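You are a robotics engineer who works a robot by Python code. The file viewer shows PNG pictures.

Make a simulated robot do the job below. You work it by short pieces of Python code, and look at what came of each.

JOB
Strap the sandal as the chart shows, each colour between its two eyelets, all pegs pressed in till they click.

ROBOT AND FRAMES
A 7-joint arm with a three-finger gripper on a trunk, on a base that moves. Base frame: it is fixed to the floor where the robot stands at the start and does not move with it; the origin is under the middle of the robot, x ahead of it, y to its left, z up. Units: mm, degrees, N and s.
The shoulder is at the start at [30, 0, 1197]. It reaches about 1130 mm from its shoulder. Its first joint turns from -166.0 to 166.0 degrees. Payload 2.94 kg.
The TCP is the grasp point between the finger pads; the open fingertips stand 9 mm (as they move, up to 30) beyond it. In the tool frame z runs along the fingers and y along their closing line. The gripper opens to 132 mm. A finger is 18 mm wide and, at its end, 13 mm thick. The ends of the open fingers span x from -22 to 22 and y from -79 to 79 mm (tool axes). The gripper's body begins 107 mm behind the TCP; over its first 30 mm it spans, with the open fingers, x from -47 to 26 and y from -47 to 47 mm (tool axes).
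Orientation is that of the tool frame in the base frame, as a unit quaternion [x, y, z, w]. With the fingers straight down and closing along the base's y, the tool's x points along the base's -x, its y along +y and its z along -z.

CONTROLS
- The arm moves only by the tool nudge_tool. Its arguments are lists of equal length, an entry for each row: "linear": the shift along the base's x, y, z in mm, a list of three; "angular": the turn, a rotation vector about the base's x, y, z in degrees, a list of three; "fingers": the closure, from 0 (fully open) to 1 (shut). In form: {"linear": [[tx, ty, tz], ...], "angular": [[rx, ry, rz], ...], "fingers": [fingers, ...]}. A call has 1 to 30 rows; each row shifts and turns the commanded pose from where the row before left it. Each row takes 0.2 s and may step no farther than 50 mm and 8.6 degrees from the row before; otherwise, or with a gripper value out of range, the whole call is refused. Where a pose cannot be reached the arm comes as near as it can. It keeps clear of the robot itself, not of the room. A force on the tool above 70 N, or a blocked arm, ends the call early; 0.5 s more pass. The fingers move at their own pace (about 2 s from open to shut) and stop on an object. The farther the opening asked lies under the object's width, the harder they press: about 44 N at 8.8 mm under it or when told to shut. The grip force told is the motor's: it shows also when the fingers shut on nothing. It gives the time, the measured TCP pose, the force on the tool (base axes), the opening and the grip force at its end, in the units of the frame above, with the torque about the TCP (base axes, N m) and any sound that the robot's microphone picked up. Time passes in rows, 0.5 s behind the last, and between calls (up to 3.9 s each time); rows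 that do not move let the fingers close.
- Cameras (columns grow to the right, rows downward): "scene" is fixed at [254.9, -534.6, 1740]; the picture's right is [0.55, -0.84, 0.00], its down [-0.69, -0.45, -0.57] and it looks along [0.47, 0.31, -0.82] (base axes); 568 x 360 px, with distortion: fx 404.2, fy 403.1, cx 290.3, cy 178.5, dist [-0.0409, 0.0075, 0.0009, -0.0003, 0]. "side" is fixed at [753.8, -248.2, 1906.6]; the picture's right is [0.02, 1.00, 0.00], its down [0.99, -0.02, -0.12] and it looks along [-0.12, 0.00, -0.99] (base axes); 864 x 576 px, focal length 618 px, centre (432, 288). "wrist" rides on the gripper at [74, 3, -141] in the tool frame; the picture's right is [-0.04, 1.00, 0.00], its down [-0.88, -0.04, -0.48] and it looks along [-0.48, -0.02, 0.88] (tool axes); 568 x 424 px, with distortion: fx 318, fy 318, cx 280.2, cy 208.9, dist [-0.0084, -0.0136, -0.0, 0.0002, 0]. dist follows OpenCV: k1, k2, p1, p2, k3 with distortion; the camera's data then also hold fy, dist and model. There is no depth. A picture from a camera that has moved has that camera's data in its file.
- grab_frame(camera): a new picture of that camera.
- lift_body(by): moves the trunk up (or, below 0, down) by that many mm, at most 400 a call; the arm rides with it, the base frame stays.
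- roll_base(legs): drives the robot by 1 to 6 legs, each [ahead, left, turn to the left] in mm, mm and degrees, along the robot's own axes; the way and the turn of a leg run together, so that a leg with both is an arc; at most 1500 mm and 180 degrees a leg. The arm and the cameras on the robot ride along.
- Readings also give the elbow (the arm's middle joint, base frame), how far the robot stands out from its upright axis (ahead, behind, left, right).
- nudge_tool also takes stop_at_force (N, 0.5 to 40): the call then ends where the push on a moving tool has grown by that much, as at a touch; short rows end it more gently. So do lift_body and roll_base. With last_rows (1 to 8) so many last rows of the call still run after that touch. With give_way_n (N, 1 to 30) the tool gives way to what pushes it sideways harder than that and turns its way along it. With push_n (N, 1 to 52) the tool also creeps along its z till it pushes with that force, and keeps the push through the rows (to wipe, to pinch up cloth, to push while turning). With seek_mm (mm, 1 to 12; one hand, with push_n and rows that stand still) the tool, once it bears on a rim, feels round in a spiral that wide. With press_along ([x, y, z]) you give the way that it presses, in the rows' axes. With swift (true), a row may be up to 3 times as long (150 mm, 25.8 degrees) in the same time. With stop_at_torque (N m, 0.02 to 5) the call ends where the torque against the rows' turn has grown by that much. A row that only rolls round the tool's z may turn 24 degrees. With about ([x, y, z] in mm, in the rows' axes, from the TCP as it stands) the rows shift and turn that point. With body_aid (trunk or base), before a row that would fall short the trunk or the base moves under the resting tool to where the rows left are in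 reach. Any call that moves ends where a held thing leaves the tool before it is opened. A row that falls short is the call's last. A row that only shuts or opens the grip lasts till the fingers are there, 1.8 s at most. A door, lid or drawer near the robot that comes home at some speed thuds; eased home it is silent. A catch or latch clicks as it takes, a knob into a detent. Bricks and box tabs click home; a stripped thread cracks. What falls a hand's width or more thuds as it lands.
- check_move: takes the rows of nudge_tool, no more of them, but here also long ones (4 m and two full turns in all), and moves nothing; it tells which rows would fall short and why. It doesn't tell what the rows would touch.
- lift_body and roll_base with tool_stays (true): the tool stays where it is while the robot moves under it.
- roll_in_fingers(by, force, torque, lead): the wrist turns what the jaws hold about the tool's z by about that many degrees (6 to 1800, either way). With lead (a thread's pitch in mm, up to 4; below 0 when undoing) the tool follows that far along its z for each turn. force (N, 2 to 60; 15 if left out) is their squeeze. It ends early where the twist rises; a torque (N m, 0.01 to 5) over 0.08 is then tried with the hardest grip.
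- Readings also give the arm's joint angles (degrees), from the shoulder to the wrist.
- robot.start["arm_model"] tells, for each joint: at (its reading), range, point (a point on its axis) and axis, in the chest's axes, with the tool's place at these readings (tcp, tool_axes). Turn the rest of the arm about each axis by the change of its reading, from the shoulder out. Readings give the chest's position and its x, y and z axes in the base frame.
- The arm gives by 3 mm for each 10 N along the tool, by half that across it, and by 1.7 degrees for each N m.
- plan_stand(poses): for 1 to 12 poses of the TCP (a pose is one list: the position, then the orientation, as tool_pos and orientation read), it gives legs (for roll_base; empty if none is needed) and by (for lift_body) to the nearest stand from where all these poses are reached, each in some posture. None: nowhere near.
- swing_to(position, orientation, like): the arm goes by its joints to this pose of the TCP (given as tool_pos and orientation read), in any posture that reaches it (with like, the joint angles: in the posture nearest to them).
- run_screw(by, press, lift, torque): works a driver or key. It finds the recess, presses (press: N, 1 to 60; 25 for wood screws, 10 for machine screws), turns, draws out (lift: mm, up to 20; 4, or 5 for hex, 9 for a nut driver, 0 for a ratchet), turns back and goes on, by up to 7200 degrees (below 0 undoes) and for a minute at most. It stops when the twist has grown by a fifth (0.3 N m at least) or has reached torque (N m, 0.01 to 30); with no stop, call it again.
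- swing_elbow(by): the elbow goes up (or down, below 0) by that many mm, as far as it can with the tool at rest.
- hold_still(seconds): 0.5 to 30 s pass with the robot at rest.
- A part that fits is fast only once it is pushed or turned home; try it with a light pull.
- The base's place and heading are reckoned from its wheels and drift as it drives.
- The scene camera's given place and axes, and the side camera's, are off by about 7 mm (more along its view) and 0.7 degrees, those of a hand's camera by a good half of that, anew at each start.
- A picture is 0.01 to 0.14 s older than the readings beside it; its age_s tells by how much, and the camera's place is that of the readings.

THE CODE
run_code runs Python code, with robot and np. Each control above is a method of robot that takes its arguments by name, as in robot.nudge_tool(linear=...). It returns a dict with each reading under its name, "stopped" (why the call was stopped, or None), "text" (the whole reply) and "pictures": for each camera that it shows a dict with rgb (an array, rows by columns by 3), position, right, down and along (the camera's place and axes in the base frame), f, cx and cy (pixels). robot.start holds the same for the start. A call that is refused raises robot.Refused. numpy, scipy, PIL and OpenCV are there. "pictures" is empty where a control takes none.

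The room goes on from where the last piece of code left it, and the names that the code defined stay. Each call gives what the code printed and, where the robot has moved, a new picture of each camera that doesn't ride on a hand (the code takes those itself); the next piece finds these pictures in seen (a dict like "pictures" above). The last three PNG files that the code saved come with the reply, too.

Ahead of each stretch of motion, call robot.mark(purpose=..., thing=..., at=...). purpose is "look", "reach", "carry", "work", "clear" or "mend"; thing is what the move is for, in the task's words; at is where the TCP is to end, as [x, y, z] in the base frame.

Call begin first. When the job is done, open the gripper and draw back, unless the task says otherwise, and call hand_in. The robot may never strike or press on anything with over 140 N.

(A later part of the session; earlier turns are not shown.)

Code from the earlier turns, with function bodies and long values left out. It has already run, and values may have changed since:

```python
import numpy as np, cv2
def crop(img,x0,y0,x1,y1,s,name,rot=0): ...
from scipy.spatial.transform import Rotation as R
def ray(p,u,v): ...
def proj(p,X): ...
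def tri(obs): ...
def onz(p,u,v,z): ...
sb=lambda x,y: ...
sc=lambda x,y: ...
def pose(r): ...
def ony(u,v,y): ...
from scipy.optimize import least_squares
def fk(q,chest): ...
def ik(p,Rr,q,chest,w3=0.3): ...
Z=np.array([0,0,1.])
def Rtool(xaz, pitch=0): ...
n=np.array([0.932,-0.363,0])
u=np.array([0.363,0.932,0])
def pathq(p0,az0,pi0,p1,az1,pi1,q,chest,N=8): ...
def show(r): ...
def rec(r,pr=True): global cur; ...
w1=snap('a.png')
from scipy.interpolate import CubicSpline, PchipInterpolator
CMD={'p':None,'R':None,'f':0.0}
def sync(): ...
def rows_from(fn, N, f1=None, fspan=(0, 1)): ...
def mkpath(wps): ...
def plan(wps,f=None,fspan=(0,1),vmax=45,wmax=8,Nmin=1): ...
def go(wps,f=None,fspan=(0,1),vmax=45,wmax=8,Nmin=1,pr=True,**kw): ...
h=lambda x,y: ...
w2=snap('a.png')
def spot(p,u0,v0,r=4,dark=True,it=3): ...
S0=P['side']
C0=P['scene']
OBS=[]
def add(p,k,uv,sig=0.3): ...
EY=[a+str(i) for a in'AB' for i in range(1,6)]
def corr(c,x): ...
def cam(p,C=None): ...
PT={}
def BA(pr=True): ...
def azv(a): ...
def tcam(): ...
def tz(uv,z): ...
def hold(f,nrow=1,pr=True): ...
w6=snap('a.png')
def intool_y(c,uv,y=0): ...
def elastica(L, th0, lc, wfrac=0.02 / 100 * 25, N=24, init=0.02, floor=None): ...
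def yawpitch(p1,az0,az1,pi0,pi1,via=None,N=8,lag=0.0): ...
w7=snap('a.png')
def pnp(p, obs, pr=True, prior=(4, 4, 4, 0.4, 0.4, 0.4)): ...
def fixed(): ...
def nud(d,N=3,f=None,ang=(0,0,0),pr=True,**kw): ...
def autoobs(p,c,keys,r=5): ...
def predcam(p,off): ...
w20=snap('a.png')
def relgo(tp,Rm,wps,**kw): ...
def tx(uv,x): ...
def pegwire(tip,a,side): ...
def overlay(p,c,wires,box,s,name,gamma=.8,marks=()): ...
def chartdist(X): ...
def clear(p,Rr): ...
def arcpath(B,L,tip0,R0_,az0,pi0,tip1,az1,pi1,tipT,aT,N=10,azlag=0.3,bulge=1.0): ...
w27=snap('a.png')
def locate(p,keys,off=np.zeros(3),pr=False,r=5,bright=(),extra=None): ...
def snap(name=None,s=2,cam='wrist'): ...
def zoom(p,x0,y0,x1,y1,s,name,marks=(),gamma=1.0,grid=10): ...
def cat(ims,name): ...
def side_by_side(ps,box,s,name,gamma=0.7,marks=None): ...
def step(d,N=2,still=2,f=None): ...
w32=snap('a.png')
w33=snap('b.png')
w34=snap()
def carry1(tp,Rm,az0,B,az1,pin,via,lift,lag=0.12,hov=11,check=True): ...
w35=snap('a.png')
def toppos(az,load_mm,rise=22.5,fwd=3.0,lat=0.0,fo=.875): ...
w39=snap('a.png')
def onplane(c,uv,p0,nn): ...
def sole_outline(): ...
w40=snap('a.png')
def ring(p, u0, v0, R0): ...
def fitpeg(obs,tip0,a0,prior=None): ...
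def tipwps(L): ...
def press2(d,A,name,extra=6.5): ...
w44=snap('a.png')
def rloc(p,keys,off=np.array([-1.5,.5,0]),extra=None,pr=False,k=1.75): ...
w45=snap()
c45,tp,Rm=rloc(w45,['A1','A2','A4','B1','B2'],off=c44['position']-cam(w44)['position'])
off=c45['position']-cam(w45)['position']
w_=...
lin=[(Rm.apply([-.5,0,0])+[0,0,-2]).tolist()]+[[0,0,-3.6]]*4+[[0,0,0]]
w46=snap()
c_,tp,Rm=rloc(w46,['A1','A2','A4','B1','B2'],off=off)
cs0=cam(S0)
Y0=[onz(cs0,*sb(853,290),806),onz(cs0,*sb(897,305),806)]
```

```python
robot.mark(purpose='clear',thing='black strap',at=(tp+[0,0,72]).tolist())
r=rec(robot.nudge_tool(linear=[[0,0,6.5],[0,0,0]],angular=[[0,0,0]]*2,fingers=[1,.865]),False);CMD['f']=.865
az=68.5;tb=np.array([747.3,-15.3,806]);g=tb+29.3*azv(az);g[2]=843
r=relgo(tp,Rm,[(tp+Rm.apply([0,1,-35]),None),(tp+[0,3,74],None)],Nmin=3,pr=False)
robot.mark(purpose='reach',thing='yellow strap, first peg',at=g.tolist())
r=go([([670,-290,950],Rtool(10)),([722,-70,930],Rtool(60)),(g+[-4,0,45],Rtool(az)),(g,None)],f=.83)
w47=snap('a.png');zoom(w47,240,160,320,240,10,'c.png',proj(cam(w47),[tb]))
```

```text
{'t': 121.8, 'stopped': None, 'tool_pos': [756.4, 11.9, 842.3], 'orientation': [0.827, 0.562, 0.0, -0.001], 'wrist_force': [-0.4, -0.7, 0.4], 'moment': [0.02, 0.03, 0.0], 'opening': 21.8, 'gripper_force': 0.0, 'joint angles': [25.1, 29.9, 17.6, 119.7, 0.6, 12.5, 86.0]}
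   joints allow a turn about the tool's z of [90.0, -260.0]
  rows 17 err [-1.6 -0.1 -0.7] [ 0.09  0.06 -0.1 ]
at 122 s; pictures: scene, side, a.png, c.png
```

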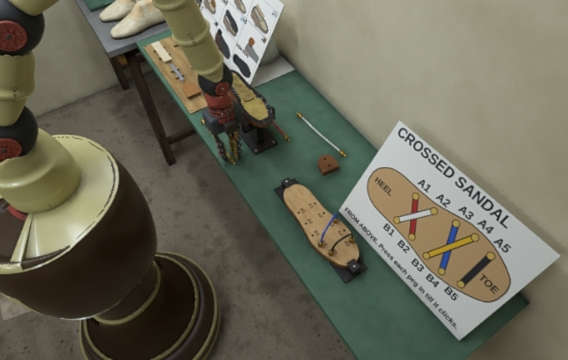

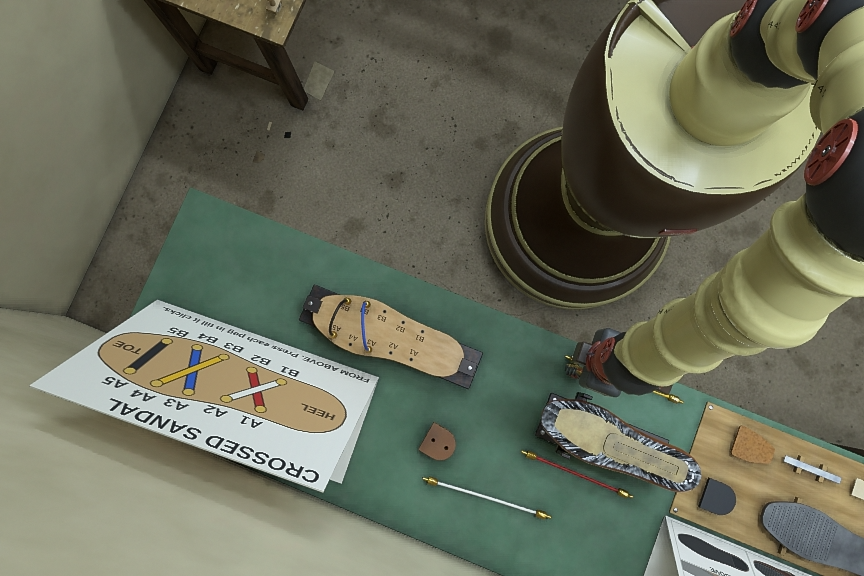

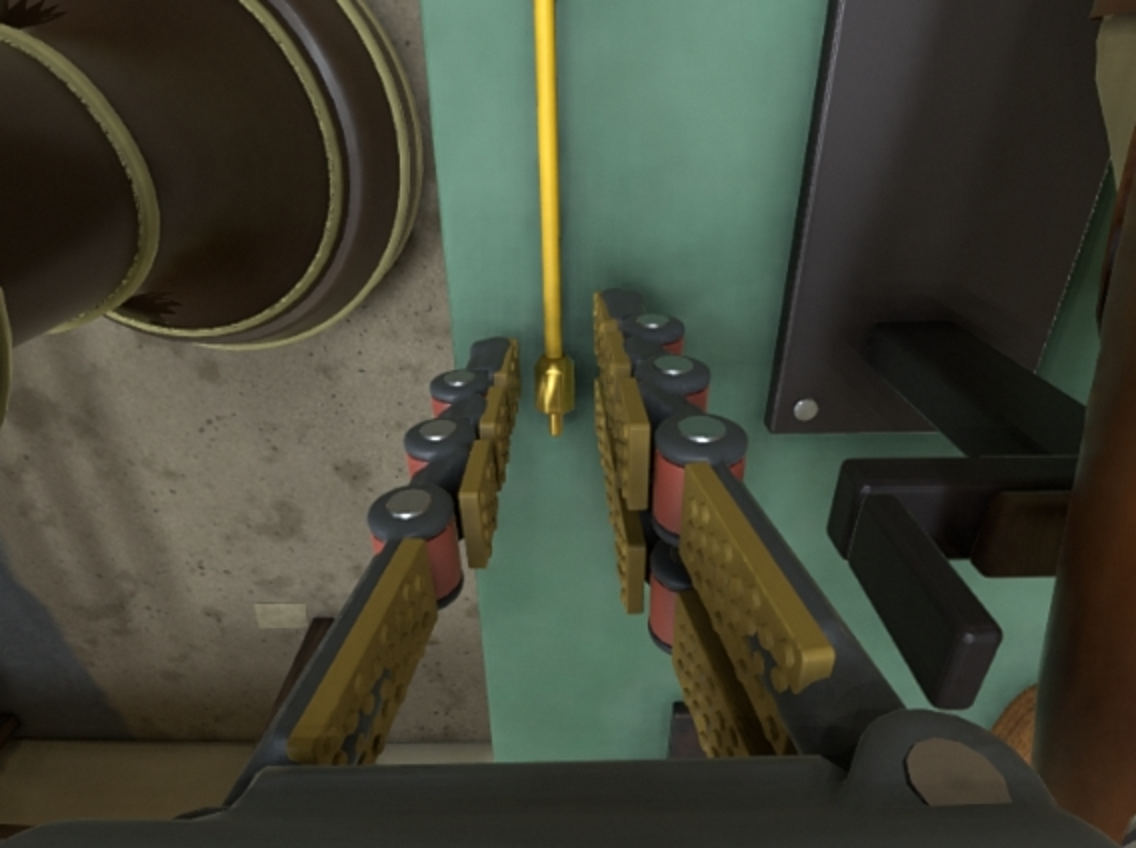

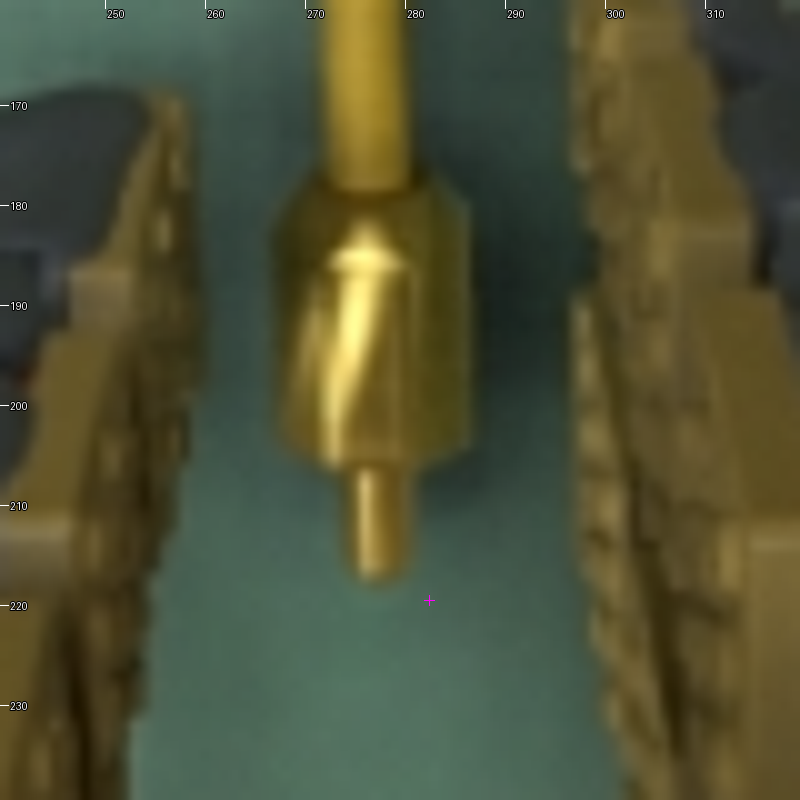

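```python
def pick(uv,ztool,name,fo=.83,roll=0):
    Rr=pose(cur)[1];t=tz(uv,ztool);dT=t-[-29.6,-0.2,24.5];d=Rr.apply(dT);print('tip in tool',t.round(1),'move',d.round(1))
    dxy=d*[1,1,0];H=-d[2]
    lin=[(dxy*.6+[0,0,-(H-2)*.55]).tolist(),(dxy*.4+[0,0,-(H-2)*.45]).tolist()]+[[0,0,-1.3]]*5+[[0,0,1.2],[0,0,0],[0,0,0]]
    robot.mark(purpose='reach',thing=name,at=(pose(cur)[0]+d).tolist())
    r=rec(robot.nudge_tool(linear=lin,angular=[[0,0,0]]*len(lin),fingers=[fo]*8+[.96,.96],stop_at_force=3,last_rows=3));CMD['f']=.96
    return d
d=pick((277.1,218.2),37.1,'yellow strap, first peg')
w48=snap();side_by_side([w34,w48],(260,175,300,240),14,'a.png')
```

```text
tip in tool [-28.4  -2.   37.1] move [ -1.2   1.8 -12.6]
{'t': 125.2, 'stopped': None, 'tool_pos': [756.8, 13.9, 829.9], 'orientation': [0.827, 0.562, 0.0, -0.001], 'wrist_force': [1.0, 0.0, 0.1], 'moment': [0.03, 0.0, -0.03], 'opening': 12.4, 'gripper_force': 26.3, 'joint angles': [24.8, 31.2, 18.3, 119.0, 0.8, 11.3, 86.1]}
   mean force [0.09, 0.16, 0.01]
   joints allow a turn about the tool's z of [80.0, -260.0]
   a touch in row 5; it went on from row 8
at 125 s; pictures: scene, side, a.png
```

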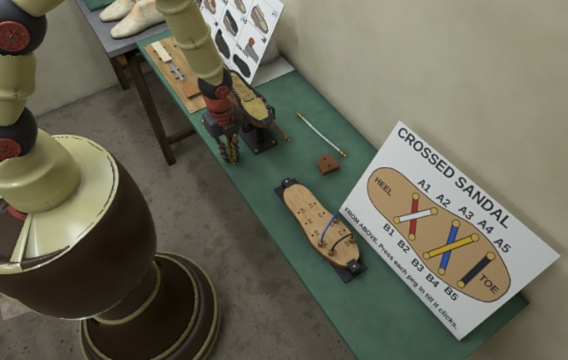

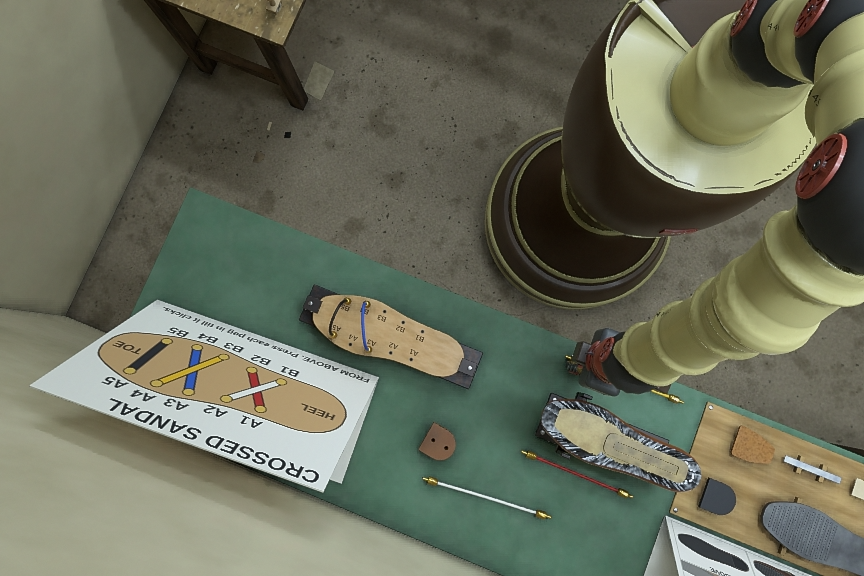

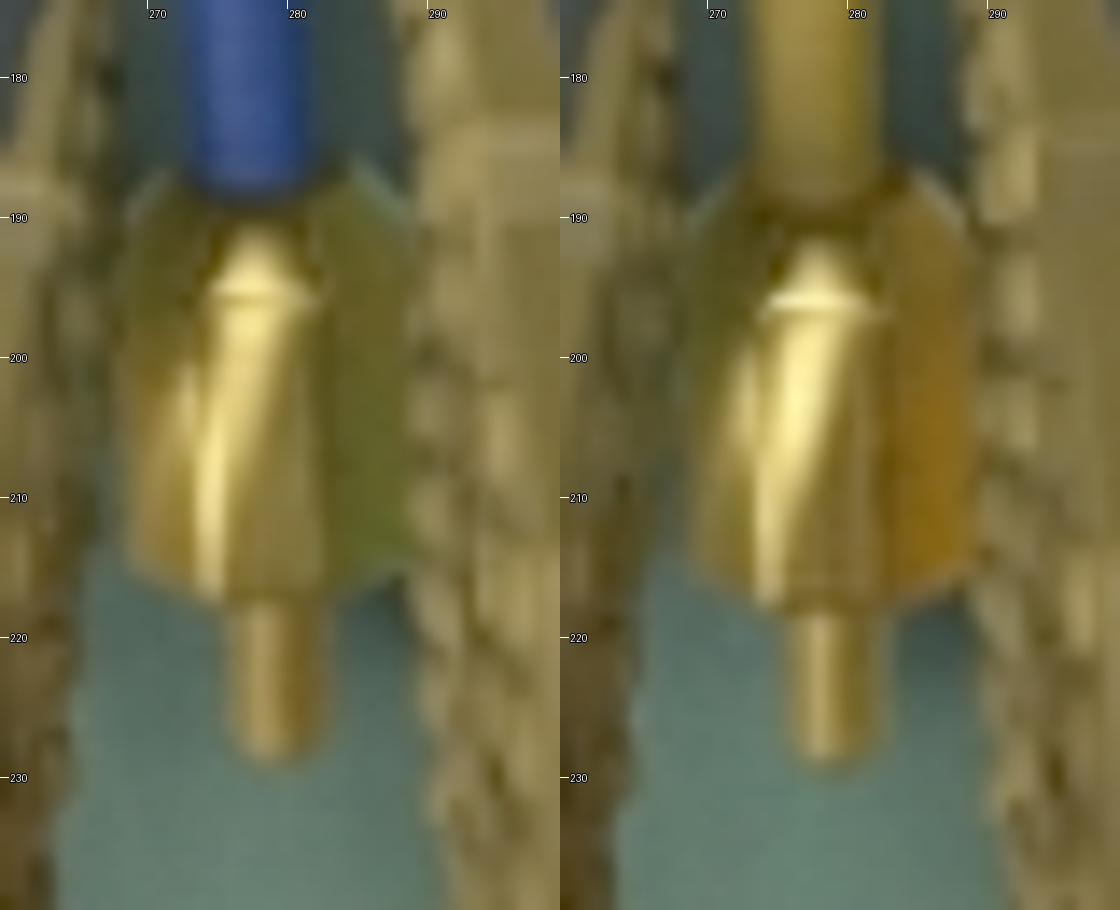

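```python
def carry1(tp,Rm,az0,B,az1,pin,lift,via,hov=11,drop=60,roll0=None):
    CMD['p']=np.array(tp,float);CMD['R']=Rm
    Rg=Rtool(az1,90);pg=PT[B]+[0,0,hov]-Rg.apply(pin)
    ps=np.array([tp]+lift+via+[pg+[0,0,drop],pg],float);d=np.r_[0,np.cumsum(np.linalg.norm(np.diff(ps,axis=0),axis=1))];d/=d[-1]
    sp=PchipInterpolator(d,ps);s0=d[len(lift)];s1=d[-2]
    ss=np.unique(np.r_[np.linspace(0,1,21)[1:],d[1:]]);ss=ss[np.r_[np.diff(ss)>.012,True]]
    out=[]
    for s in ss:
        k=np.clip((s-s0)/(s1-s0),0,1);Rr=Rtool(az0+(az1-az0)*k,90*k)
        if roll0 is not None: Rr=Rr*R.from_rotvec([np.radians(roll0)*(1-k),0,0])
        out.append((sp(s),Rr))
    return out
pin=tz((279.1,229.7),24.7);print(pin)
tp=g+d
wps=carry1(tp,pose(cur)[1],68.5,'B3',-40,pin,[tp+[2,6,60],np.array([742,-25,965])],[np.array([690,-190,995])],drop=80)
for p_,R_ in wps[::3]: print(p_.round(),clear(p_,R_))
rw=plan(wps,wmax=8.5,vmax=49);print(len(rw['linear']))
if len(rw['linear'])<=30: print(robot.check_move(**rw)['text'])
print(pathq(wps[6][0],68.5,0,wps[-3][0],-40,90,cur['joint angles'],np.array(cur['chest position'])).round())
```

```text
[-29.37369935  -0.66672852  24.7       ]
[758.  19. 858.] (np.float64(329.0), np.float64(828.0))
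[752.   2. 938.] (np.float64(333.0), np.float64(908.0))
[739. -34. 969.] (np.float64(308.0), np.float64(938.0))
[ 716. -109.  988.] (np.float64(257.0), np.float64(951.0))
[ 690. -191.  995.] (np.float64(204.0), np.float64(959.0))
[ 656. -281.  977.] (np.float64(171.0), np.float64(948.0))
[ 643. -312.  934.] (np.float64(142.0), np.float64(879.0))
27
every row is in reach
[[ 31.  14.  18. 118.  -0.  29.  80.   0.]
 [ 42.  16.  18. 116.  21.  32.  64.   0.]
 [ 53.  19.  18. 116.  41.  36.  51.   0.]
 [ 62.  22.  18. 117.  60.  40.  37.   0.]
 [ 70.  26.  18. 119.  79.  46.  24.   0.]
 [ 76.  32.  18. 121.  96.  55.  11.   0.]
 [ 80.  38.  18. 123. 113.  67.   0.   0.]
 [ 80.  47.  18. 123. 127.  83.  -7.   0.]
 [ 77.  55.  18. 121. 142. 101.  -9.   0.]]
at 125 s; pictures: scene, side
```

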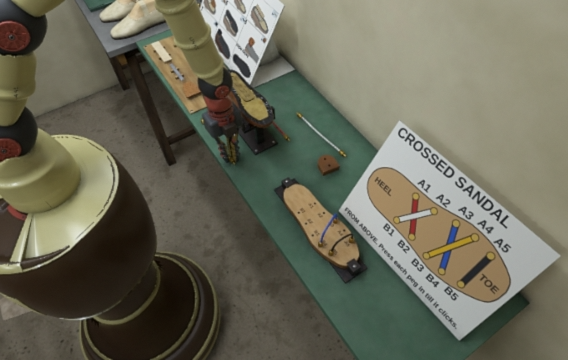

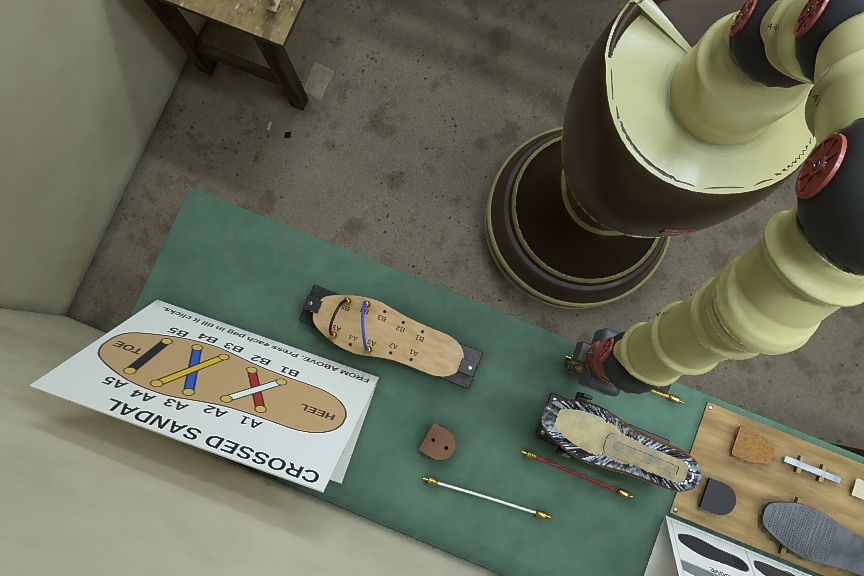

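```python
robot.mark(purpose='carry',thing='yellow strap, first peg to B3',at=wps[-1][0].tolist())
pg=wps[-1][0];k=[i for i,w_ in enumerate(wps) if w_[0][2]>pg[2]+55 and i>len(wps)//2][-1]
r=go(wps[:k+1],wmax=8.5,vmax=49);print(wps[k][0]-pg)
w49=snap('a.png')
```

```text
{'t': 131.0, 'stopped': None, 'tool_pos': [644.4, -311.3, 931.8], 'orientation': [0.666, -0.243, 0.663, 0.241], 'wrist_force': [-0.5, -0.5, -0.5], 'moment': [0.02, -0.04, 0.01], 'opening': 12.4, 'gripper_force': 26.3, 'joint angles': [76.5, 39.0, 45.3, 104.7, 143.2, 97.3, -5.4]}
   joints allow a turn about the tool's z of [180.0, -170.0]
  rows 25 err [ 0.9  0.9 -1.7] [ 0.24  0.17 -0.02]
[ 0.          0.         61.56842999]
at 132 s; pictures: scene, side, a.png
```

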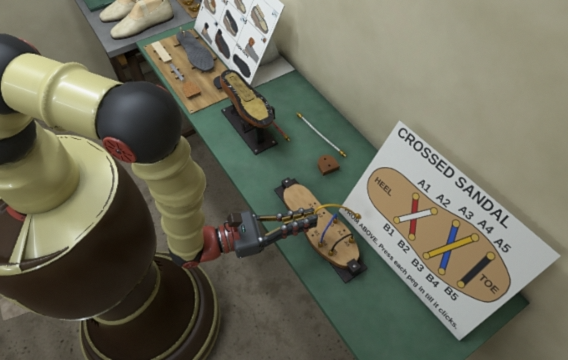

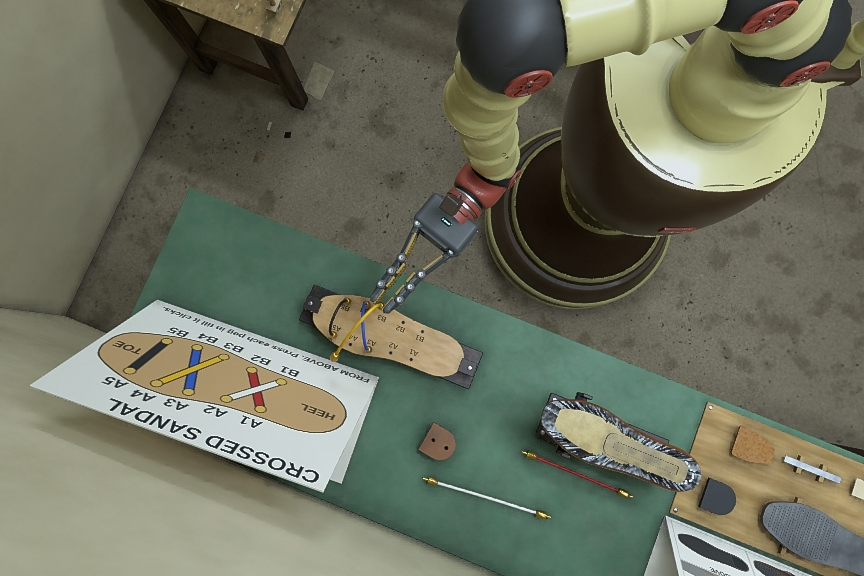

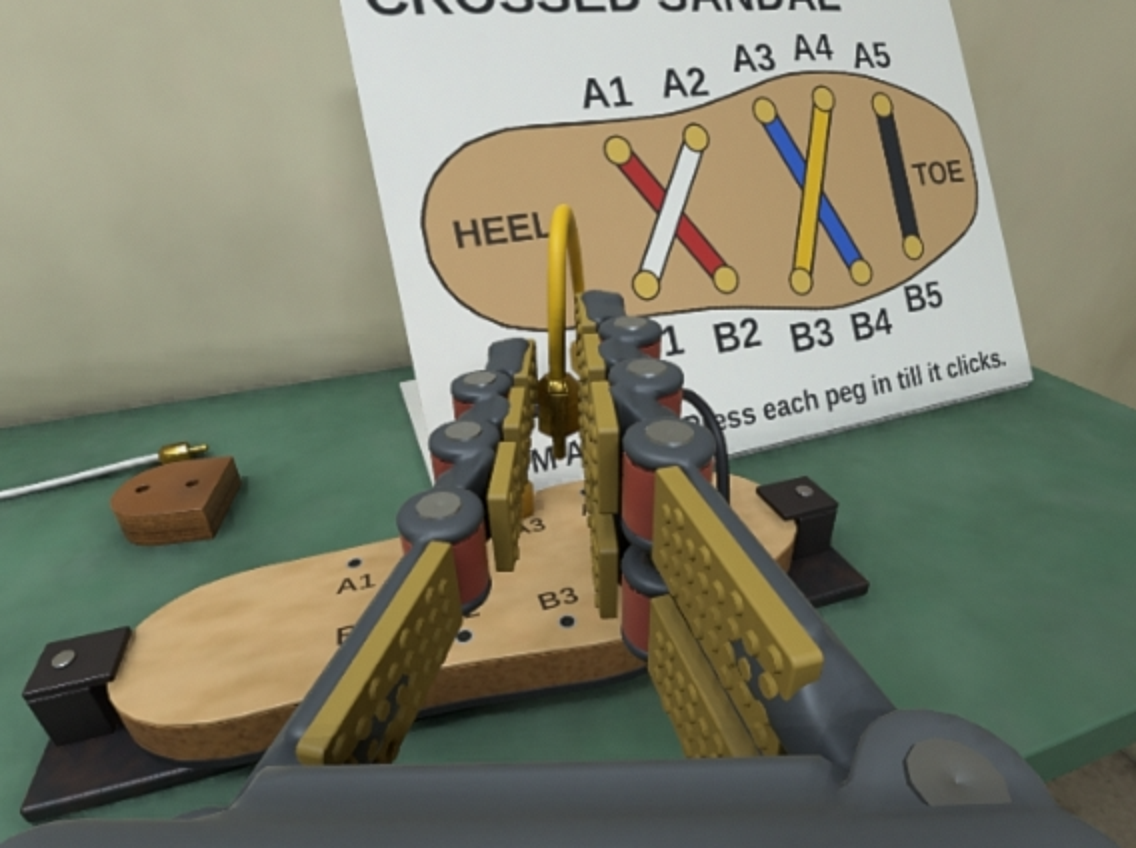

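```python
def blob(p,u0,v0,R0,kind):
    a=p['rgb'].astype(float)
    if kind=='dot':
        m=((a[...,0]-a[...,2])>55)&(a[...,1]/(a[...,0]+1)>.83)&(a[...,0]>110)
    else: m=a.mean(2)>np.median(a.mean(2)[int(v0)-2*R0:int(v0)+2*R0,max(0,int(u0)-2*R0):int(u0)+2*R0])+22
    nl,lab=cv2.connectedComponents(m.astype(np.uint8),connectivity=4);l=lab[int(round(v0)),int(round(u0))]
    ys,xs=np.where(lab==l)
    if l==0 or len(xs)>4*R0*R0: return None
    return xs.mean(),ys.mean()
D={'w7':(w7,dict(cA1=(635,38),cA2=(738,26),cB1=(643,195),cB2=(750,197),cB3=(856,208),cB4=(949,205),cB5=(1039,179))),
'w20':(w20,dict(cA1=(642,64),cA2=(747,53),cA3=(849,22),cA5=(1031,20),cB1=(651,221),cB2=(757,223),cB3=(864,236),cB4=(959,234),cB5=(1049,208))),
'w35':(w35,dict(cB1=(784,179),cB2=(902,186),cB3=(1024,205))),
'w39':(w39,dict(cA1=(788,90),cA2=(903,79),cA3=(1024,48),cB1=(780,254),cB2=(896,263),cB3=(1018,283))),
'w49':(w49,dict(cA1=(617,150),cA2=(696,137),cA3=(764,110),cA4=(823,98),cA5=(882,103),cB1=(646,285),cB2=(725,279),cB3=(801,281),cB4=(861,272),cB5=(912,246))),
'w40':(w40,dict(cB1=(961,67))),'w32':(w32,dict(cB1=(973,237),cB2=(1046,340))),'w27':(w27,dict(cB1=(1003,218)))}
for nm,(p,dd) in D.items():
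    for k,uv in dd.items():
        b=blob(p,*h(*uv),25,'dot');b=b if b and np.hypot(*(np.array(b)-h(*uv)))<1.5 else None
        if k!='cA4': add(p,k,b or h(*uv),.35 if b else .7)
def addr(p,dd,R0=6,sg=.3):
    for k,uv in dd.items(): add(p,k,ring(p,*h(*uv),R0) if k in EY else spot(p,*h(*uv),r=4),sg if k in EY else .6)
addr(w7,dict(B1=(144,502),B2=(247,505),B3=(353,513),B5=(562,496),A1=(221,427),A2=(312,422),A3=(408,409),heelh1=(181,355),heelh2=(142,353)))
addr(w20,dict(B1=(145,533),B2=(249,537),A1=(223,454),A2=(316,449),heelh1=(185,375),heelh2=(147,373)))
addr(w35,dict(B1=(282,435),B2=(372,448),B4=(563,477),A1=(353,376),A2=(434,379),heelh1=(322,310),heelh2=(289,306)))
addr(w39,dict(B1=(283,530),A1=(354,458),A3=(523,459),heelh1=(323,368),heelh2=(290,364)))
addr(w49,dict(A1=(354,563),B2=(464,636),B3=(567,621),heelh1=(192,483),heelh2=(142,489)))
addr(w40,dict(A1=(258,489),B1=(230,658),B3=(466,714),heelh1=(100,157),heelh2=(39,144)),7)
addr(w32,dict(A1=(281,41),A2=(382,117),A3=(482,172),A4=(557,224),B1=(211,162),B2=(301,233),B3=(375,301),B4=(440,348)),7)
addr(w27,dict(A1=(62,56),A2=(214,128),A3=(356,176),A4=(465,226),A5=(548,288),B1=(41,212),B2=(169,277),B3=(279,339),B4=(368,379)),8)
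addr(w44,dict(A1=(167,168),A2=(268,159),A4=(463,119),B1=(204,307),B2=(299,312)),7)
addr(w33,dict(B1=(772,465),A1=(958,459),A2=(935,562),A3=(935,647)),7)
for p,k,uv in[(w35,'bT',(855,433.5)),(w39,'bT',(849,536)),(w49,'bT',(804,491)),(w40,'bT',(903,640)),(w44,'bT',(721,238)),(w7,'bT',(730,437)),(w35,'bH',(120,376)),(w39,'bH',(122,457)),(w49,'bH',(64,659)),(w33,'bH',(972,58)),(w6,'bH',(447,104)),(w1,'bH',(531,374))]: add(p,k,h(*uv),.6)
import time;t0=time.time()
def BA2():
    ks=sorted({o[1] for o in OBS})
    for k in ks:
        if k not in PT: PT[k]=tri([(cam(o[0]),*o[2]) for o in OBS if o[1]==k])[0]
    ims={id(o[0]):o[0] for o in OBS};ids=list(ims);C0_={i:cam(ims[i]) for i in ids}
    grp={i:([ks.index(o[1]) for o in OBS if id(o[0])==i],np.array([o[2] for o in OBS if id(o[0])==i]),np.array([o[3] for o in OBS if id(o[0])==i])) for i in ids}
    X0=np.array([PT[k] for k in ks]);ie=[ks.index(k) for k in EY];old=[ks.index(k) for k in ks if k in EY or k[-1]=='t']
    def f(x,det=False):
        X=x[:X0.size].reshape(-1,3);Dd=x[X0.size:].reshape(-1,6);res=[]
        for j,i in enumerate(ids):
            ix,U,sg=grp[i];e=proj(corr(C0_[i],Dd[j]),X[ix])-U;res+=[(e/sg[:,None]).ravel(),Dd[j]/([2.5,2.5,2.5,.3,.3,.3] if ims[i]['cam']=='wrist' else [.5,.5,.5,.03,.03,.03])]
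            if det: print(ims[i]['cam'],len(ix),np.sqrt((e**2).mean()).round(2),Dd[j].round(1),[(ks[q],ee.round(1).tolist()) for q,ee,s_ in zip(ix,e,sg) if np.abs(ee).max()>2.5*s_])
        res+=[(X[ie,2]-X0[ie,2])/.1,((X[old]-X0[old])/.6).ravel()];return np.concatenate(res)
    s=least_squares(f,np.r_[X0.ravel(),np.zeros(6*len(ids))],loss='soft_l1',f_scale=2,max_nfev=12);f(s.x,True)
    X=s.x[:X0.size].reshape(-1,3);print('eyelet shifts',np.abs(X[ie]-X0[ie]).max().round(2));PT.update(dict(zip(ks,X)))
BA2();print(time.time()-t0,{k:PT[k].round(1).tolist() for k in PT if k[0] in'cb' and k[-1]!='t'})
```

```text
side 22 0.2 [ 0.  0. -0. -0. -0.  0.] []
scene 20 0.22 [ 0. -0.  0.  0. -0. -0.] []
wrist 22 0.28 [ 0.  -0.  -0.  -0.1  0.   0.1] []
wrist 6 0.46 [ 0.   0.   0.   0.1 -0.1 -0. ] []
wrist 10 0.13 [ 0.  0.  0.  0. -0. -0.] []
wrist 1 0.14 [-0. -0. -0. -0.  0. -0.] []
wrist 12 0.48 [ 0.  -0.  -0.1  0.1 -0.  -0. ] [('bH', [-1.9, 0.3])]
wrist 17 2.33 [-0.3  0.  -0.2 -0.6  0.7  0.1] [('cA1', [1.1, -2.5]), ('cA2', [1.2, -1.7]), ('cB1', [-0.2, -1.8]), ('cB2', [-0.0, -1.4]), ('B1', [-1.0, -0.4]), ('B3', [-0.6, 1.2]), ('B5', [0.7, 2.3]), ('A1', [0.0, 2.0]), ('A2', [0.6, 8.0]), ('A3', [1.4, 8.8]), ('heelh1', [0.4, -1.7]), ('heelh2', [-0.0, -1.9])]
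wrist 15 1.08 [-0.2  0.1 -0.1 -0.4  0.6  0.2] [('cA1', [0.5, -1.5]), ('cA2', [0.7, -1.1]), ('cA3', [1.2, -0.7]), ('cA5', [1.2, 0.6]), ('cB1', [-0.6, -1.0]), ('B1', [-0.5, 1.0]), ('B2', [-0.6, 1.6]), ('A1', [0.1, 3.1]), ('A2', [0.2, 2.7])]
wrist 12 2.94 [-0.2  0.  -0.1 -0.6  0.5  0.1] [('cB1', [0.2, -1.4]), ('cB2', [0.4, -0.9]), ('B4', [0.0, 2.0]), ('A1', [-0.6, 9.0]), ('A2', [0.2, 9.4]), ('bH', [-1.7, -4.7])]
wrist 13 1.53 [-0.2  0.1 -0.  -0.2  0.4  0.1] [('cA1', [0.6, -1.1]), ('cA3', [1.2, -0.4]), ('B1', [-0.8, 2.0]), ('A1', [-0.3, 2.5]), ('A3', [0.2, 6.2]), ('bH', [-1.1, -1.7])]
wrist 16 1.0 [-0.2  0.1 -0.  -0.3  0.4  0.1] [('cA1', [0.3, -1.2]), ('A1', [-0.0, 1.5]), ('B2', [-0.2, 2.4]), ('B3', [0.2, 2.9]), ('bH', [-2.5, -1.3])]
wrist 7 1.69 [-0.3 -0.1 -0.1 -0.1  0.8  0.2] [('B3', [0.1, 0.8]), ('heelh1', [-0.3, -3.3]), ('heelh2', [-0.3, -3.5]), ('bT', [-1.2, -3.7])]
wrist 10 0.46 [ 0.  -0.1 -0.1 -0.2 -0.   0.2] [('cB1', [0.2, -1.4]), ('cB2', [-1.4, -0.0])]
wrist 10 0.64 [-0.  -0.1  0.2 -0.1  0.2  0.1] [('A1', [-0.9, -0.8]), ('B1', [-0.2, -0.8]), ('B3', [0.1, -0.9]), ('B4', [0.1, -0.9])]
wrist 6 1.09 [-0.1  0.1 -0.   0.3  0.4  0.2] [('bT', [-1.6, -3.3])]
wrist 5 0.64 [ 0.   0.1  0.1  0.  -0.1 -0.1] [('bH', [1.8, -0.8])]
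eyelet shifts 0.35
5.327078104019165 {'bolt2': [874.7, -60.4, 810.1], 'clampH': [762.5, -182.9, 834.9], 'clampT': [645.6, -453.7, 834.9], 'bH': [762.6, -184.6, 838.8], 'bT': [650.0, -455.5, 837.1], 'cA1': [816.0, -501.2, 967.4], 'cA2': [799.3, -550.0, 970.6], 'cA3': [789.2, -602.2, 982.4], 'cA5': [757.3, -689.5, 981.1], 'cB1': [778.8, -487.0, 898.6], 'cB2': [758.2, -534.5, 895.8], 'cB3': [738.2, -583.1, 888.3], 'cB4': [721.5, -625.7, 888.0], 'cB5': [712.6, -673.1, 897.3]}
at 132 s; pictures: none, as the robot has not moved
```

```python
E0=dict(A1=[746.1,-283.3],A2=[734.0,-318.2],A3=[727.6,-355.5],A4=[718.1,-387.1],A5=[701.3,-415.7],B1=[698.8,-262.9],B2=[682.3,-295.9],B3=[662.8,-327.6],B4=[649.8,-357.6],B5=[643.5,-390.7])
for k,v in E0.items(): PT[k]=np.r_[v,831.6]
PT.update(heelh1=np.array([884,-248.5,818.5]),heelh2=np.array([897.6,-226.6,818.5]),red0t=np.array([907.8,-97.8,806.2]),wh0t=np.array([949.1,-268.5,806.2]),wh1t=np.array([1018.7,-50.5,806.2]),blk0t=np.array([771.2,-97.8,806.2]),blk1t=np.array([927.8,-175.1,806.2]),blue0t=np.array([641.7,-244.9,806.2]),blue1t=np.array([720.4,-66.1,806.2]))
redo={id(w7):dict(B1=(144,502),B2=(247,505),B3=(353,513),B5=(562,496),A1=(221,427),A2=(312,422),A3=(408,409)),id(w20):dict(B1=(145,533),B2=(249,537),A1=(223,454),A2=(316,449)),id(w35):dict(B1=(282,435),B2=(372,448),B4=None,A1=(353,376),A2=(434,379)),id(w39):dict(B1=(283,530),A1=(354,458),A3=(523,459)),id(w49):dict(A1=(354,563),B2=(464,636),B3=(567,621))}
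for i,o in enumerate(OBS):
    if id(o[0]) in redo and o[1] in redo[id(o[0])]:
        uv=redo[id(o[0])][o[1]];OBS[i]=(o[0],o[1],np.array(spot(o[0],*h(*uv),r=4) if uv else (281.3,237.9)),.25)
_ls=least_squares
def least_squares(f,x,**k):
    if k.get('max_nfev')==12: k.update(max_nfev=60,x_scale='jac')
    return _ls(f,x,**k)
t0=time.time();BA2();print(time.time()-t0,{k:PT[k].round(1).tolist() for k in PT if k[0] in'cbAB' and k[-1]!='t'})
```

```text
side 22 0.17 [ 0.   0.  -0.2  0.   0.   0. ] []
scene 20 0.22 [-0. -0.  0.  0. -0.  0.] []
wrist 22 0.23 [ 0.1 -0.5  0.1 -0.   0.1  0.1] []
wrist 6 0.33 [-0.1  0.6  1.3  0.  -0.  -0.2] []
wrist 10 0.08 [-0.2 -0.2  0.   0.  -0.  -0. ] []
wrist 1 0.01 [-0.2 -0.3 -0.  -0.   0.  -0. ] []
wrist 12 0.17 [ 0.3  0.1 -0.6  0.   0.  -0. ] []
wrist 17 0.06 [-3.5  0.4 -1.3 -0.1  0.2 -0.2] []
wrist 15 0.08 [-3.1  1.4 -1.7 -0.2  0.2 -0.2] []
wrist 12 0.12 [-3.1  0.4 -0.9 -0.2  0.1 -0.2] []
wrist 13 0.12 [-3.5  1.7 -1.6 -0.1  0.1 -0.3] []
wrist 16 0.09 [-2.8  2.1 -0.4 -0.2  0.2 -0.2] []
wrist 7 0.31 [-3.5 -1.2 -0.1  0.1  0.1 -0.1] []
wrist 10 0.08 [ 0.5 -1.4  0.4  0.   0.1  0.1] []
wrist 10 0.09 [-1.1 -0.8  1.8 -0.  -0.3  0. ] []
wrist 6 0.09 [-2.1  0.6  0.   0.2  0.1  0. ] []
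wrist 5 0.07 [-0.5  1.5  0.8 -0.1  0.  -0. ] []
eyelet shifts 0.15
9.242499589920044 {'A1': [746.2, -283.3, 831.6], 'A2': [734.1, -318.2, 831.6], 'A3': [727.7, -355.5, 831.6], 'A4': [718.2, -387.1, 831.6], 'A5': [701.4, -415.6, 831.6], 'B1': [698.9, -263.0, 831.6], 'B2': [682.4, -296.0, 831.6], 'B3': [662.9, -327.7, 831.6], 'B4': [649.8, -357.7, 831.6], 'B5': [643.6, -390.8, 831.6], 'bolt2': [874.6, -60.2, 810.2], 'clampH': [762.6, -182.9, 834.9], 'clampT': [645.7, -453.6, 834.9], 'bH': [763.0, -184.0, 835.8], 'bT': [646.4, -455.5, 835.8], 'cA1': [815.2, -503.3, 965.9], 'cA2': [798.0, -552.5, 969.2], 'cA3': [787.4, -604.7, 981.3], 'cA5': [754.7, -692.0, 980.5], 'cB1': [777.7, -489.5, 896.8], 'cB2': [757.8, -537.9, 893.6], 'cB3': [735.3, -585.0, 886.7], 'cB4': [718.8, -628.4, 886.3], 'cB5': [709.8, -676.4, 895.8]}
at 132 s; pictures: none, as the robot has not moved
```

```python
DOTS=[k for k in PT if k[0]=='c' and k[1] in'AB']
def pnp(p,obs,pr=True,prior=(4,4,4,.4,.4,.4)):
    c0=cam(p);X=np.array([PT[k] for k in obs]);U=np.array([obs[k] for k in obs]);sg=np.array([0.25 if k in EY else .35 if k in DOTS else 0.7 for k in obs])
    s=_ls(lambda x:np.r_[((proj(corr(c0,x),X)-U)/sg[:,None]).ravel(),x/np.array(prior)],np.zeros(6),loss='soft_l1',f_scale=1.5,x_scale='jac')
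    c=corr(c0,s.x);tc=tcam()
    Rm=R.from_matrix(np.stack([c['right'],c['down'],c['along']],1))*R.from_matrix(np.stack([tc['right'],tc['down'],tc['along']],1)).inv()
    tp=c['position']-Rm.apply(tc['position'])
    if pr: print('pnp',s.x.round(2),'sd',np.sqrt(np.diag(np.linalg.inv(s.jac.T@s.jac)))[:3].round(2),'res',dict(zip(obs,np.abs(proj(c,X)-U).max(1).round(1).tolist())))
    return c,tp,Rm
def hloc(p,keys,off=np.array([-3.1,1.4,-1.1]),extra=None):
    c=predcam(p,off)
    for it in range(3):
        ob={}
        for k in list(keys)+DOTS+['heelh1','heelh2']:
            uv=proj(c,PT[k])[0]
            if not(8<uv[0]<560 and 10<uv[1]<370): continue
            try: b=blob(p,*uv,25,'dot') if k in DOTS else spot(p,*uv,r=4 if k in EY else 3)
            except Exception: b=None
            if b is not None and np.isfinite(b).all() and np.hypot(*(b-uv))<(6,2,.9)[it]: ob[k]=b
        ob.update(extra or {});c,tp,Rm=pnp(p,ob,it==2)
    return c,tp,Rm
c49,tp,Rm=hloc(w49,['A1','B2','B3'])
d=PT['B3']+[0,0,7]-(tp+Rm.apply(pin));print(d)
r=relgo(tp,Rm,[(tp+d,None)],vmax=20)
w50=snap('a.png');c_,tp,Rm=hloc(w50,['A1','B1','B2','B3'],off=c49['position']-cam(w49)['position'])
print('B3 - pin',PT['B3']-(tp+Rm.apply(pin)))
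zoom(w50,255,180,305,255,12,'b.png',proj(c_,[PT['B3']]),.8)
```

```text
pnp [-2.77  2.09 -0.62 -0.19  0.21 -0.22] sd [0.44 0.35 0.99] res {'A1': 0.0, 'B2': 0.1, 'B3': 0.1, 'cA1': 0.1, 'cA5': 0.0, 'cB1': 0.1, 'heelh1': 0.2, 'heelh2': 0.1}
[  1.96907695  -1.59068267 -63.50457431]
{'t': 133.4, 'stopped': None, 'tool_pos': [645.3, -315.1, 869.5], 'orientation': [0.665, -0.244, 0.664, 0.241], 'wrist_force': [0.5, 0.0, -0.7], 'moment': [0.0, 0.05, 0.02], 'opening': 12.4, 'gripper_force': 26.0, 'joint angles': [76.4, 48.1, 46.7, 96.5, 143.0, 99.2, -6.7]}
   joints allow a turn about the tool's z of [180.0, -170.0]
  rows 4 err [ 1.5 -2.9  1.4] [ 0.16 -0.25  0.25]
pnp [-2.68  1.28 -1.28 -0.15  0.12 -0.31] sd [0.36 0.23 0.54] res {'A1': 0.1, 'B1': 0.1, 'B3': 0.1, 'cB1': 0.1, 'cB5': 0.1, 'heelh1': 0.5, 'heelh2': 0.1}
B3 - pin [ 0.31514451  0.03924628 -6.67557609]
at 134 s; pictures: scene, side, a.png, b.png
```

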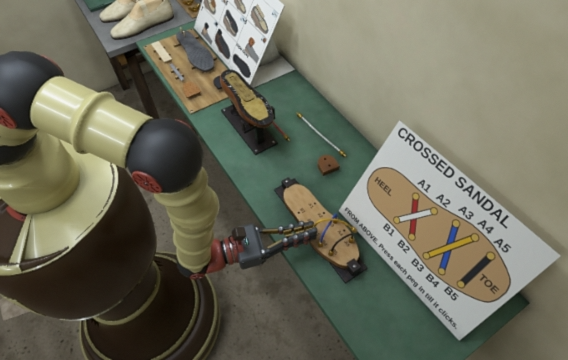

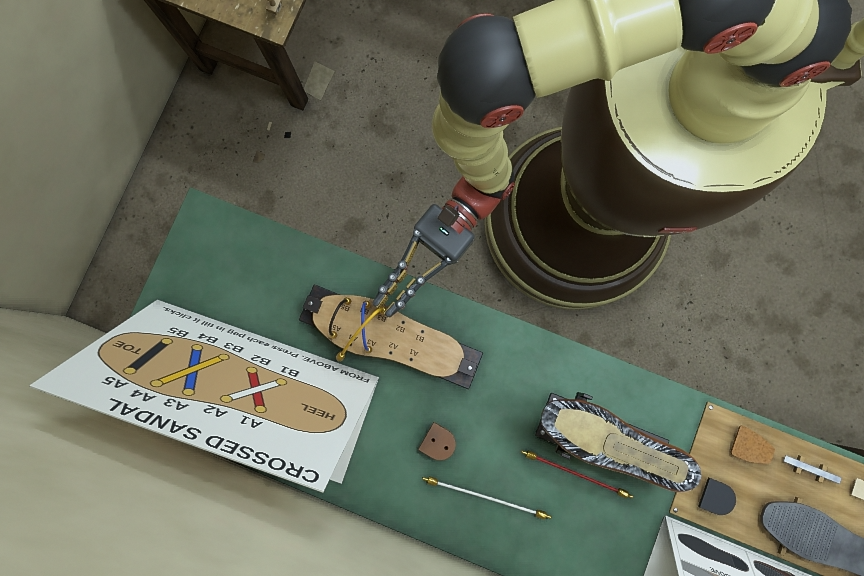

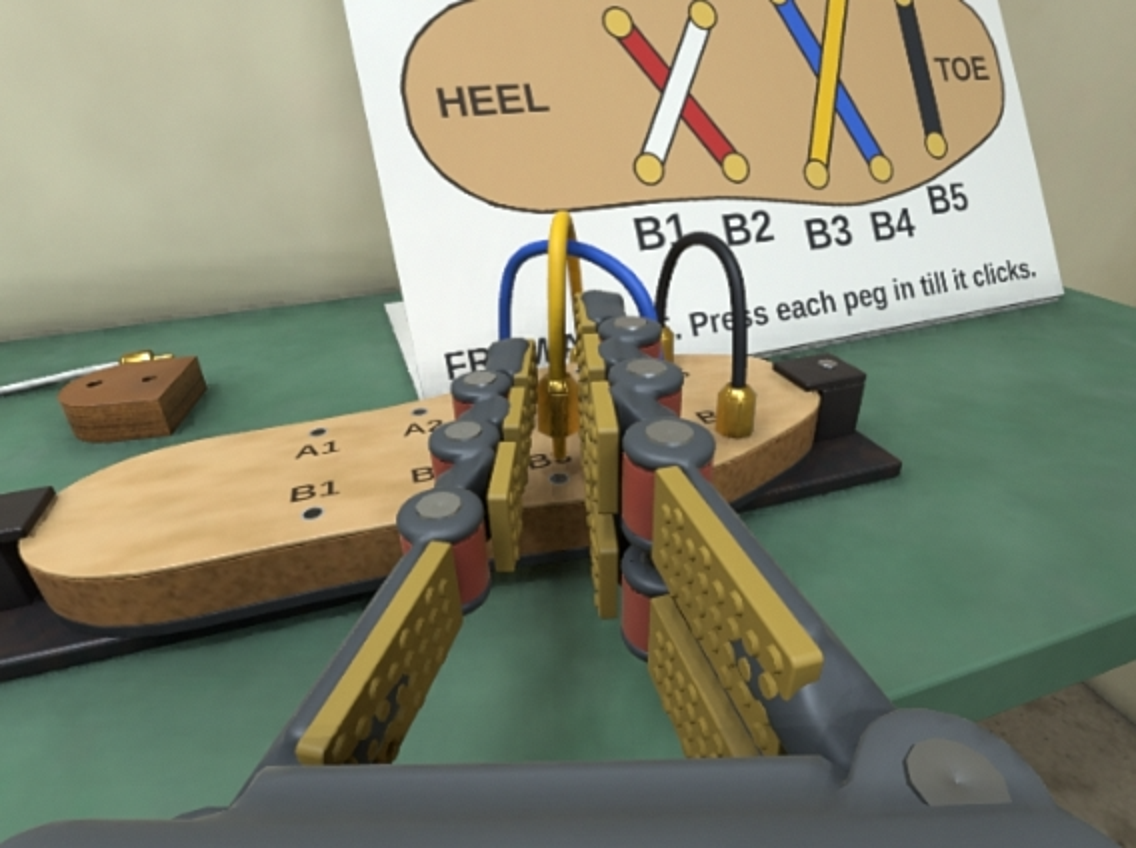

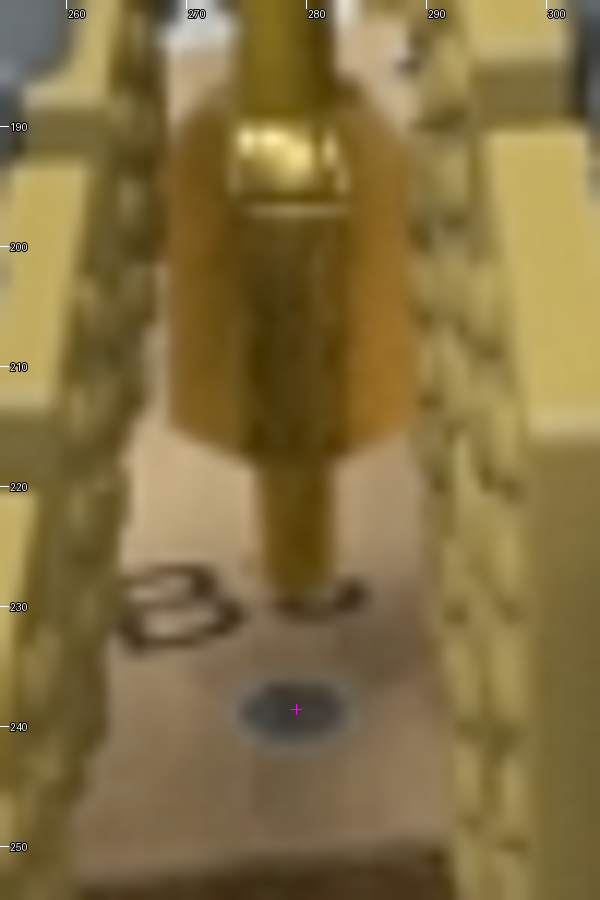

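```python
CU=np.array([0.2,0.98,0])
def insert1(d,name):
    dxy=d*[1,1,0];H=-d[2]
    lin=[(dxy*.6+[0,0,-(H-2)*.55]).tolist(),(dxy*.4+[0,0,-(H-2)*.45]).tolist(),[0,0,-2],[0,0,-2]]+[(np.array([0,0,-2.1])+0.25*CU).tolist()]*4+[[0,0,0]]
    robot.mark(purpose='work',thing=name,at=(tp+d+[0,0,-6.5]).tolist())
    return rec(robot.nudge_tool(linear=lin,angular=[[0,0,0]]*len(lin),fingers=[.96]*len(lin),stop_at_force=13))
off=c_['position']-cam(w50)['position']
r=insert1(PT['B3']-(tp+Rm.apply(pin)),'yellow strap, first peg into B3')
w51=snap();c_,tp,Rm=hloc(w51,['A1','A2','B1'],off=off);print('B3 in tool',Rm.inv().apply(PT['B3']-tp))
side_by_side([w50,w51],(255,180,305,245),10,'b.png',marks=[(),proj(c_,[PT['B3']])])
```

```text
{'t': 135.9, 'stopped': None, 'tool_pos': [646.2, -314.6, 856.6], 'orientation': [0.662, -0.241, 0.667, 0.243], 'wrist_force': [-1.8, 0.3, 7.9], 'moment': [-0.12, -0.11, -0.04], 'opening': 12.4, 'gripper_force': 25.6, 'joint angles': [76.1, 50.4, 46.8, 94.4, 143.3, 100.0, -7.1]}
   joints allow a turn about the tool's z of [180.0, -170.0]
pnp [-2.08  2.12  0.27 -0.08  0.22 -0.26] sd [0.56 0.32 0.78] res {'A1': 0.1, 'A2': 0.2, 'B1': 0.1, 'cB1': 0.1, 'cB2': 0.0, 'heelh1': 0.1, 'heelh2': 0.3}
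B3 in tool [-23.47759619  -0.83506949  24.82438828]
at 136 s; pictures: scene, side, b.png
```

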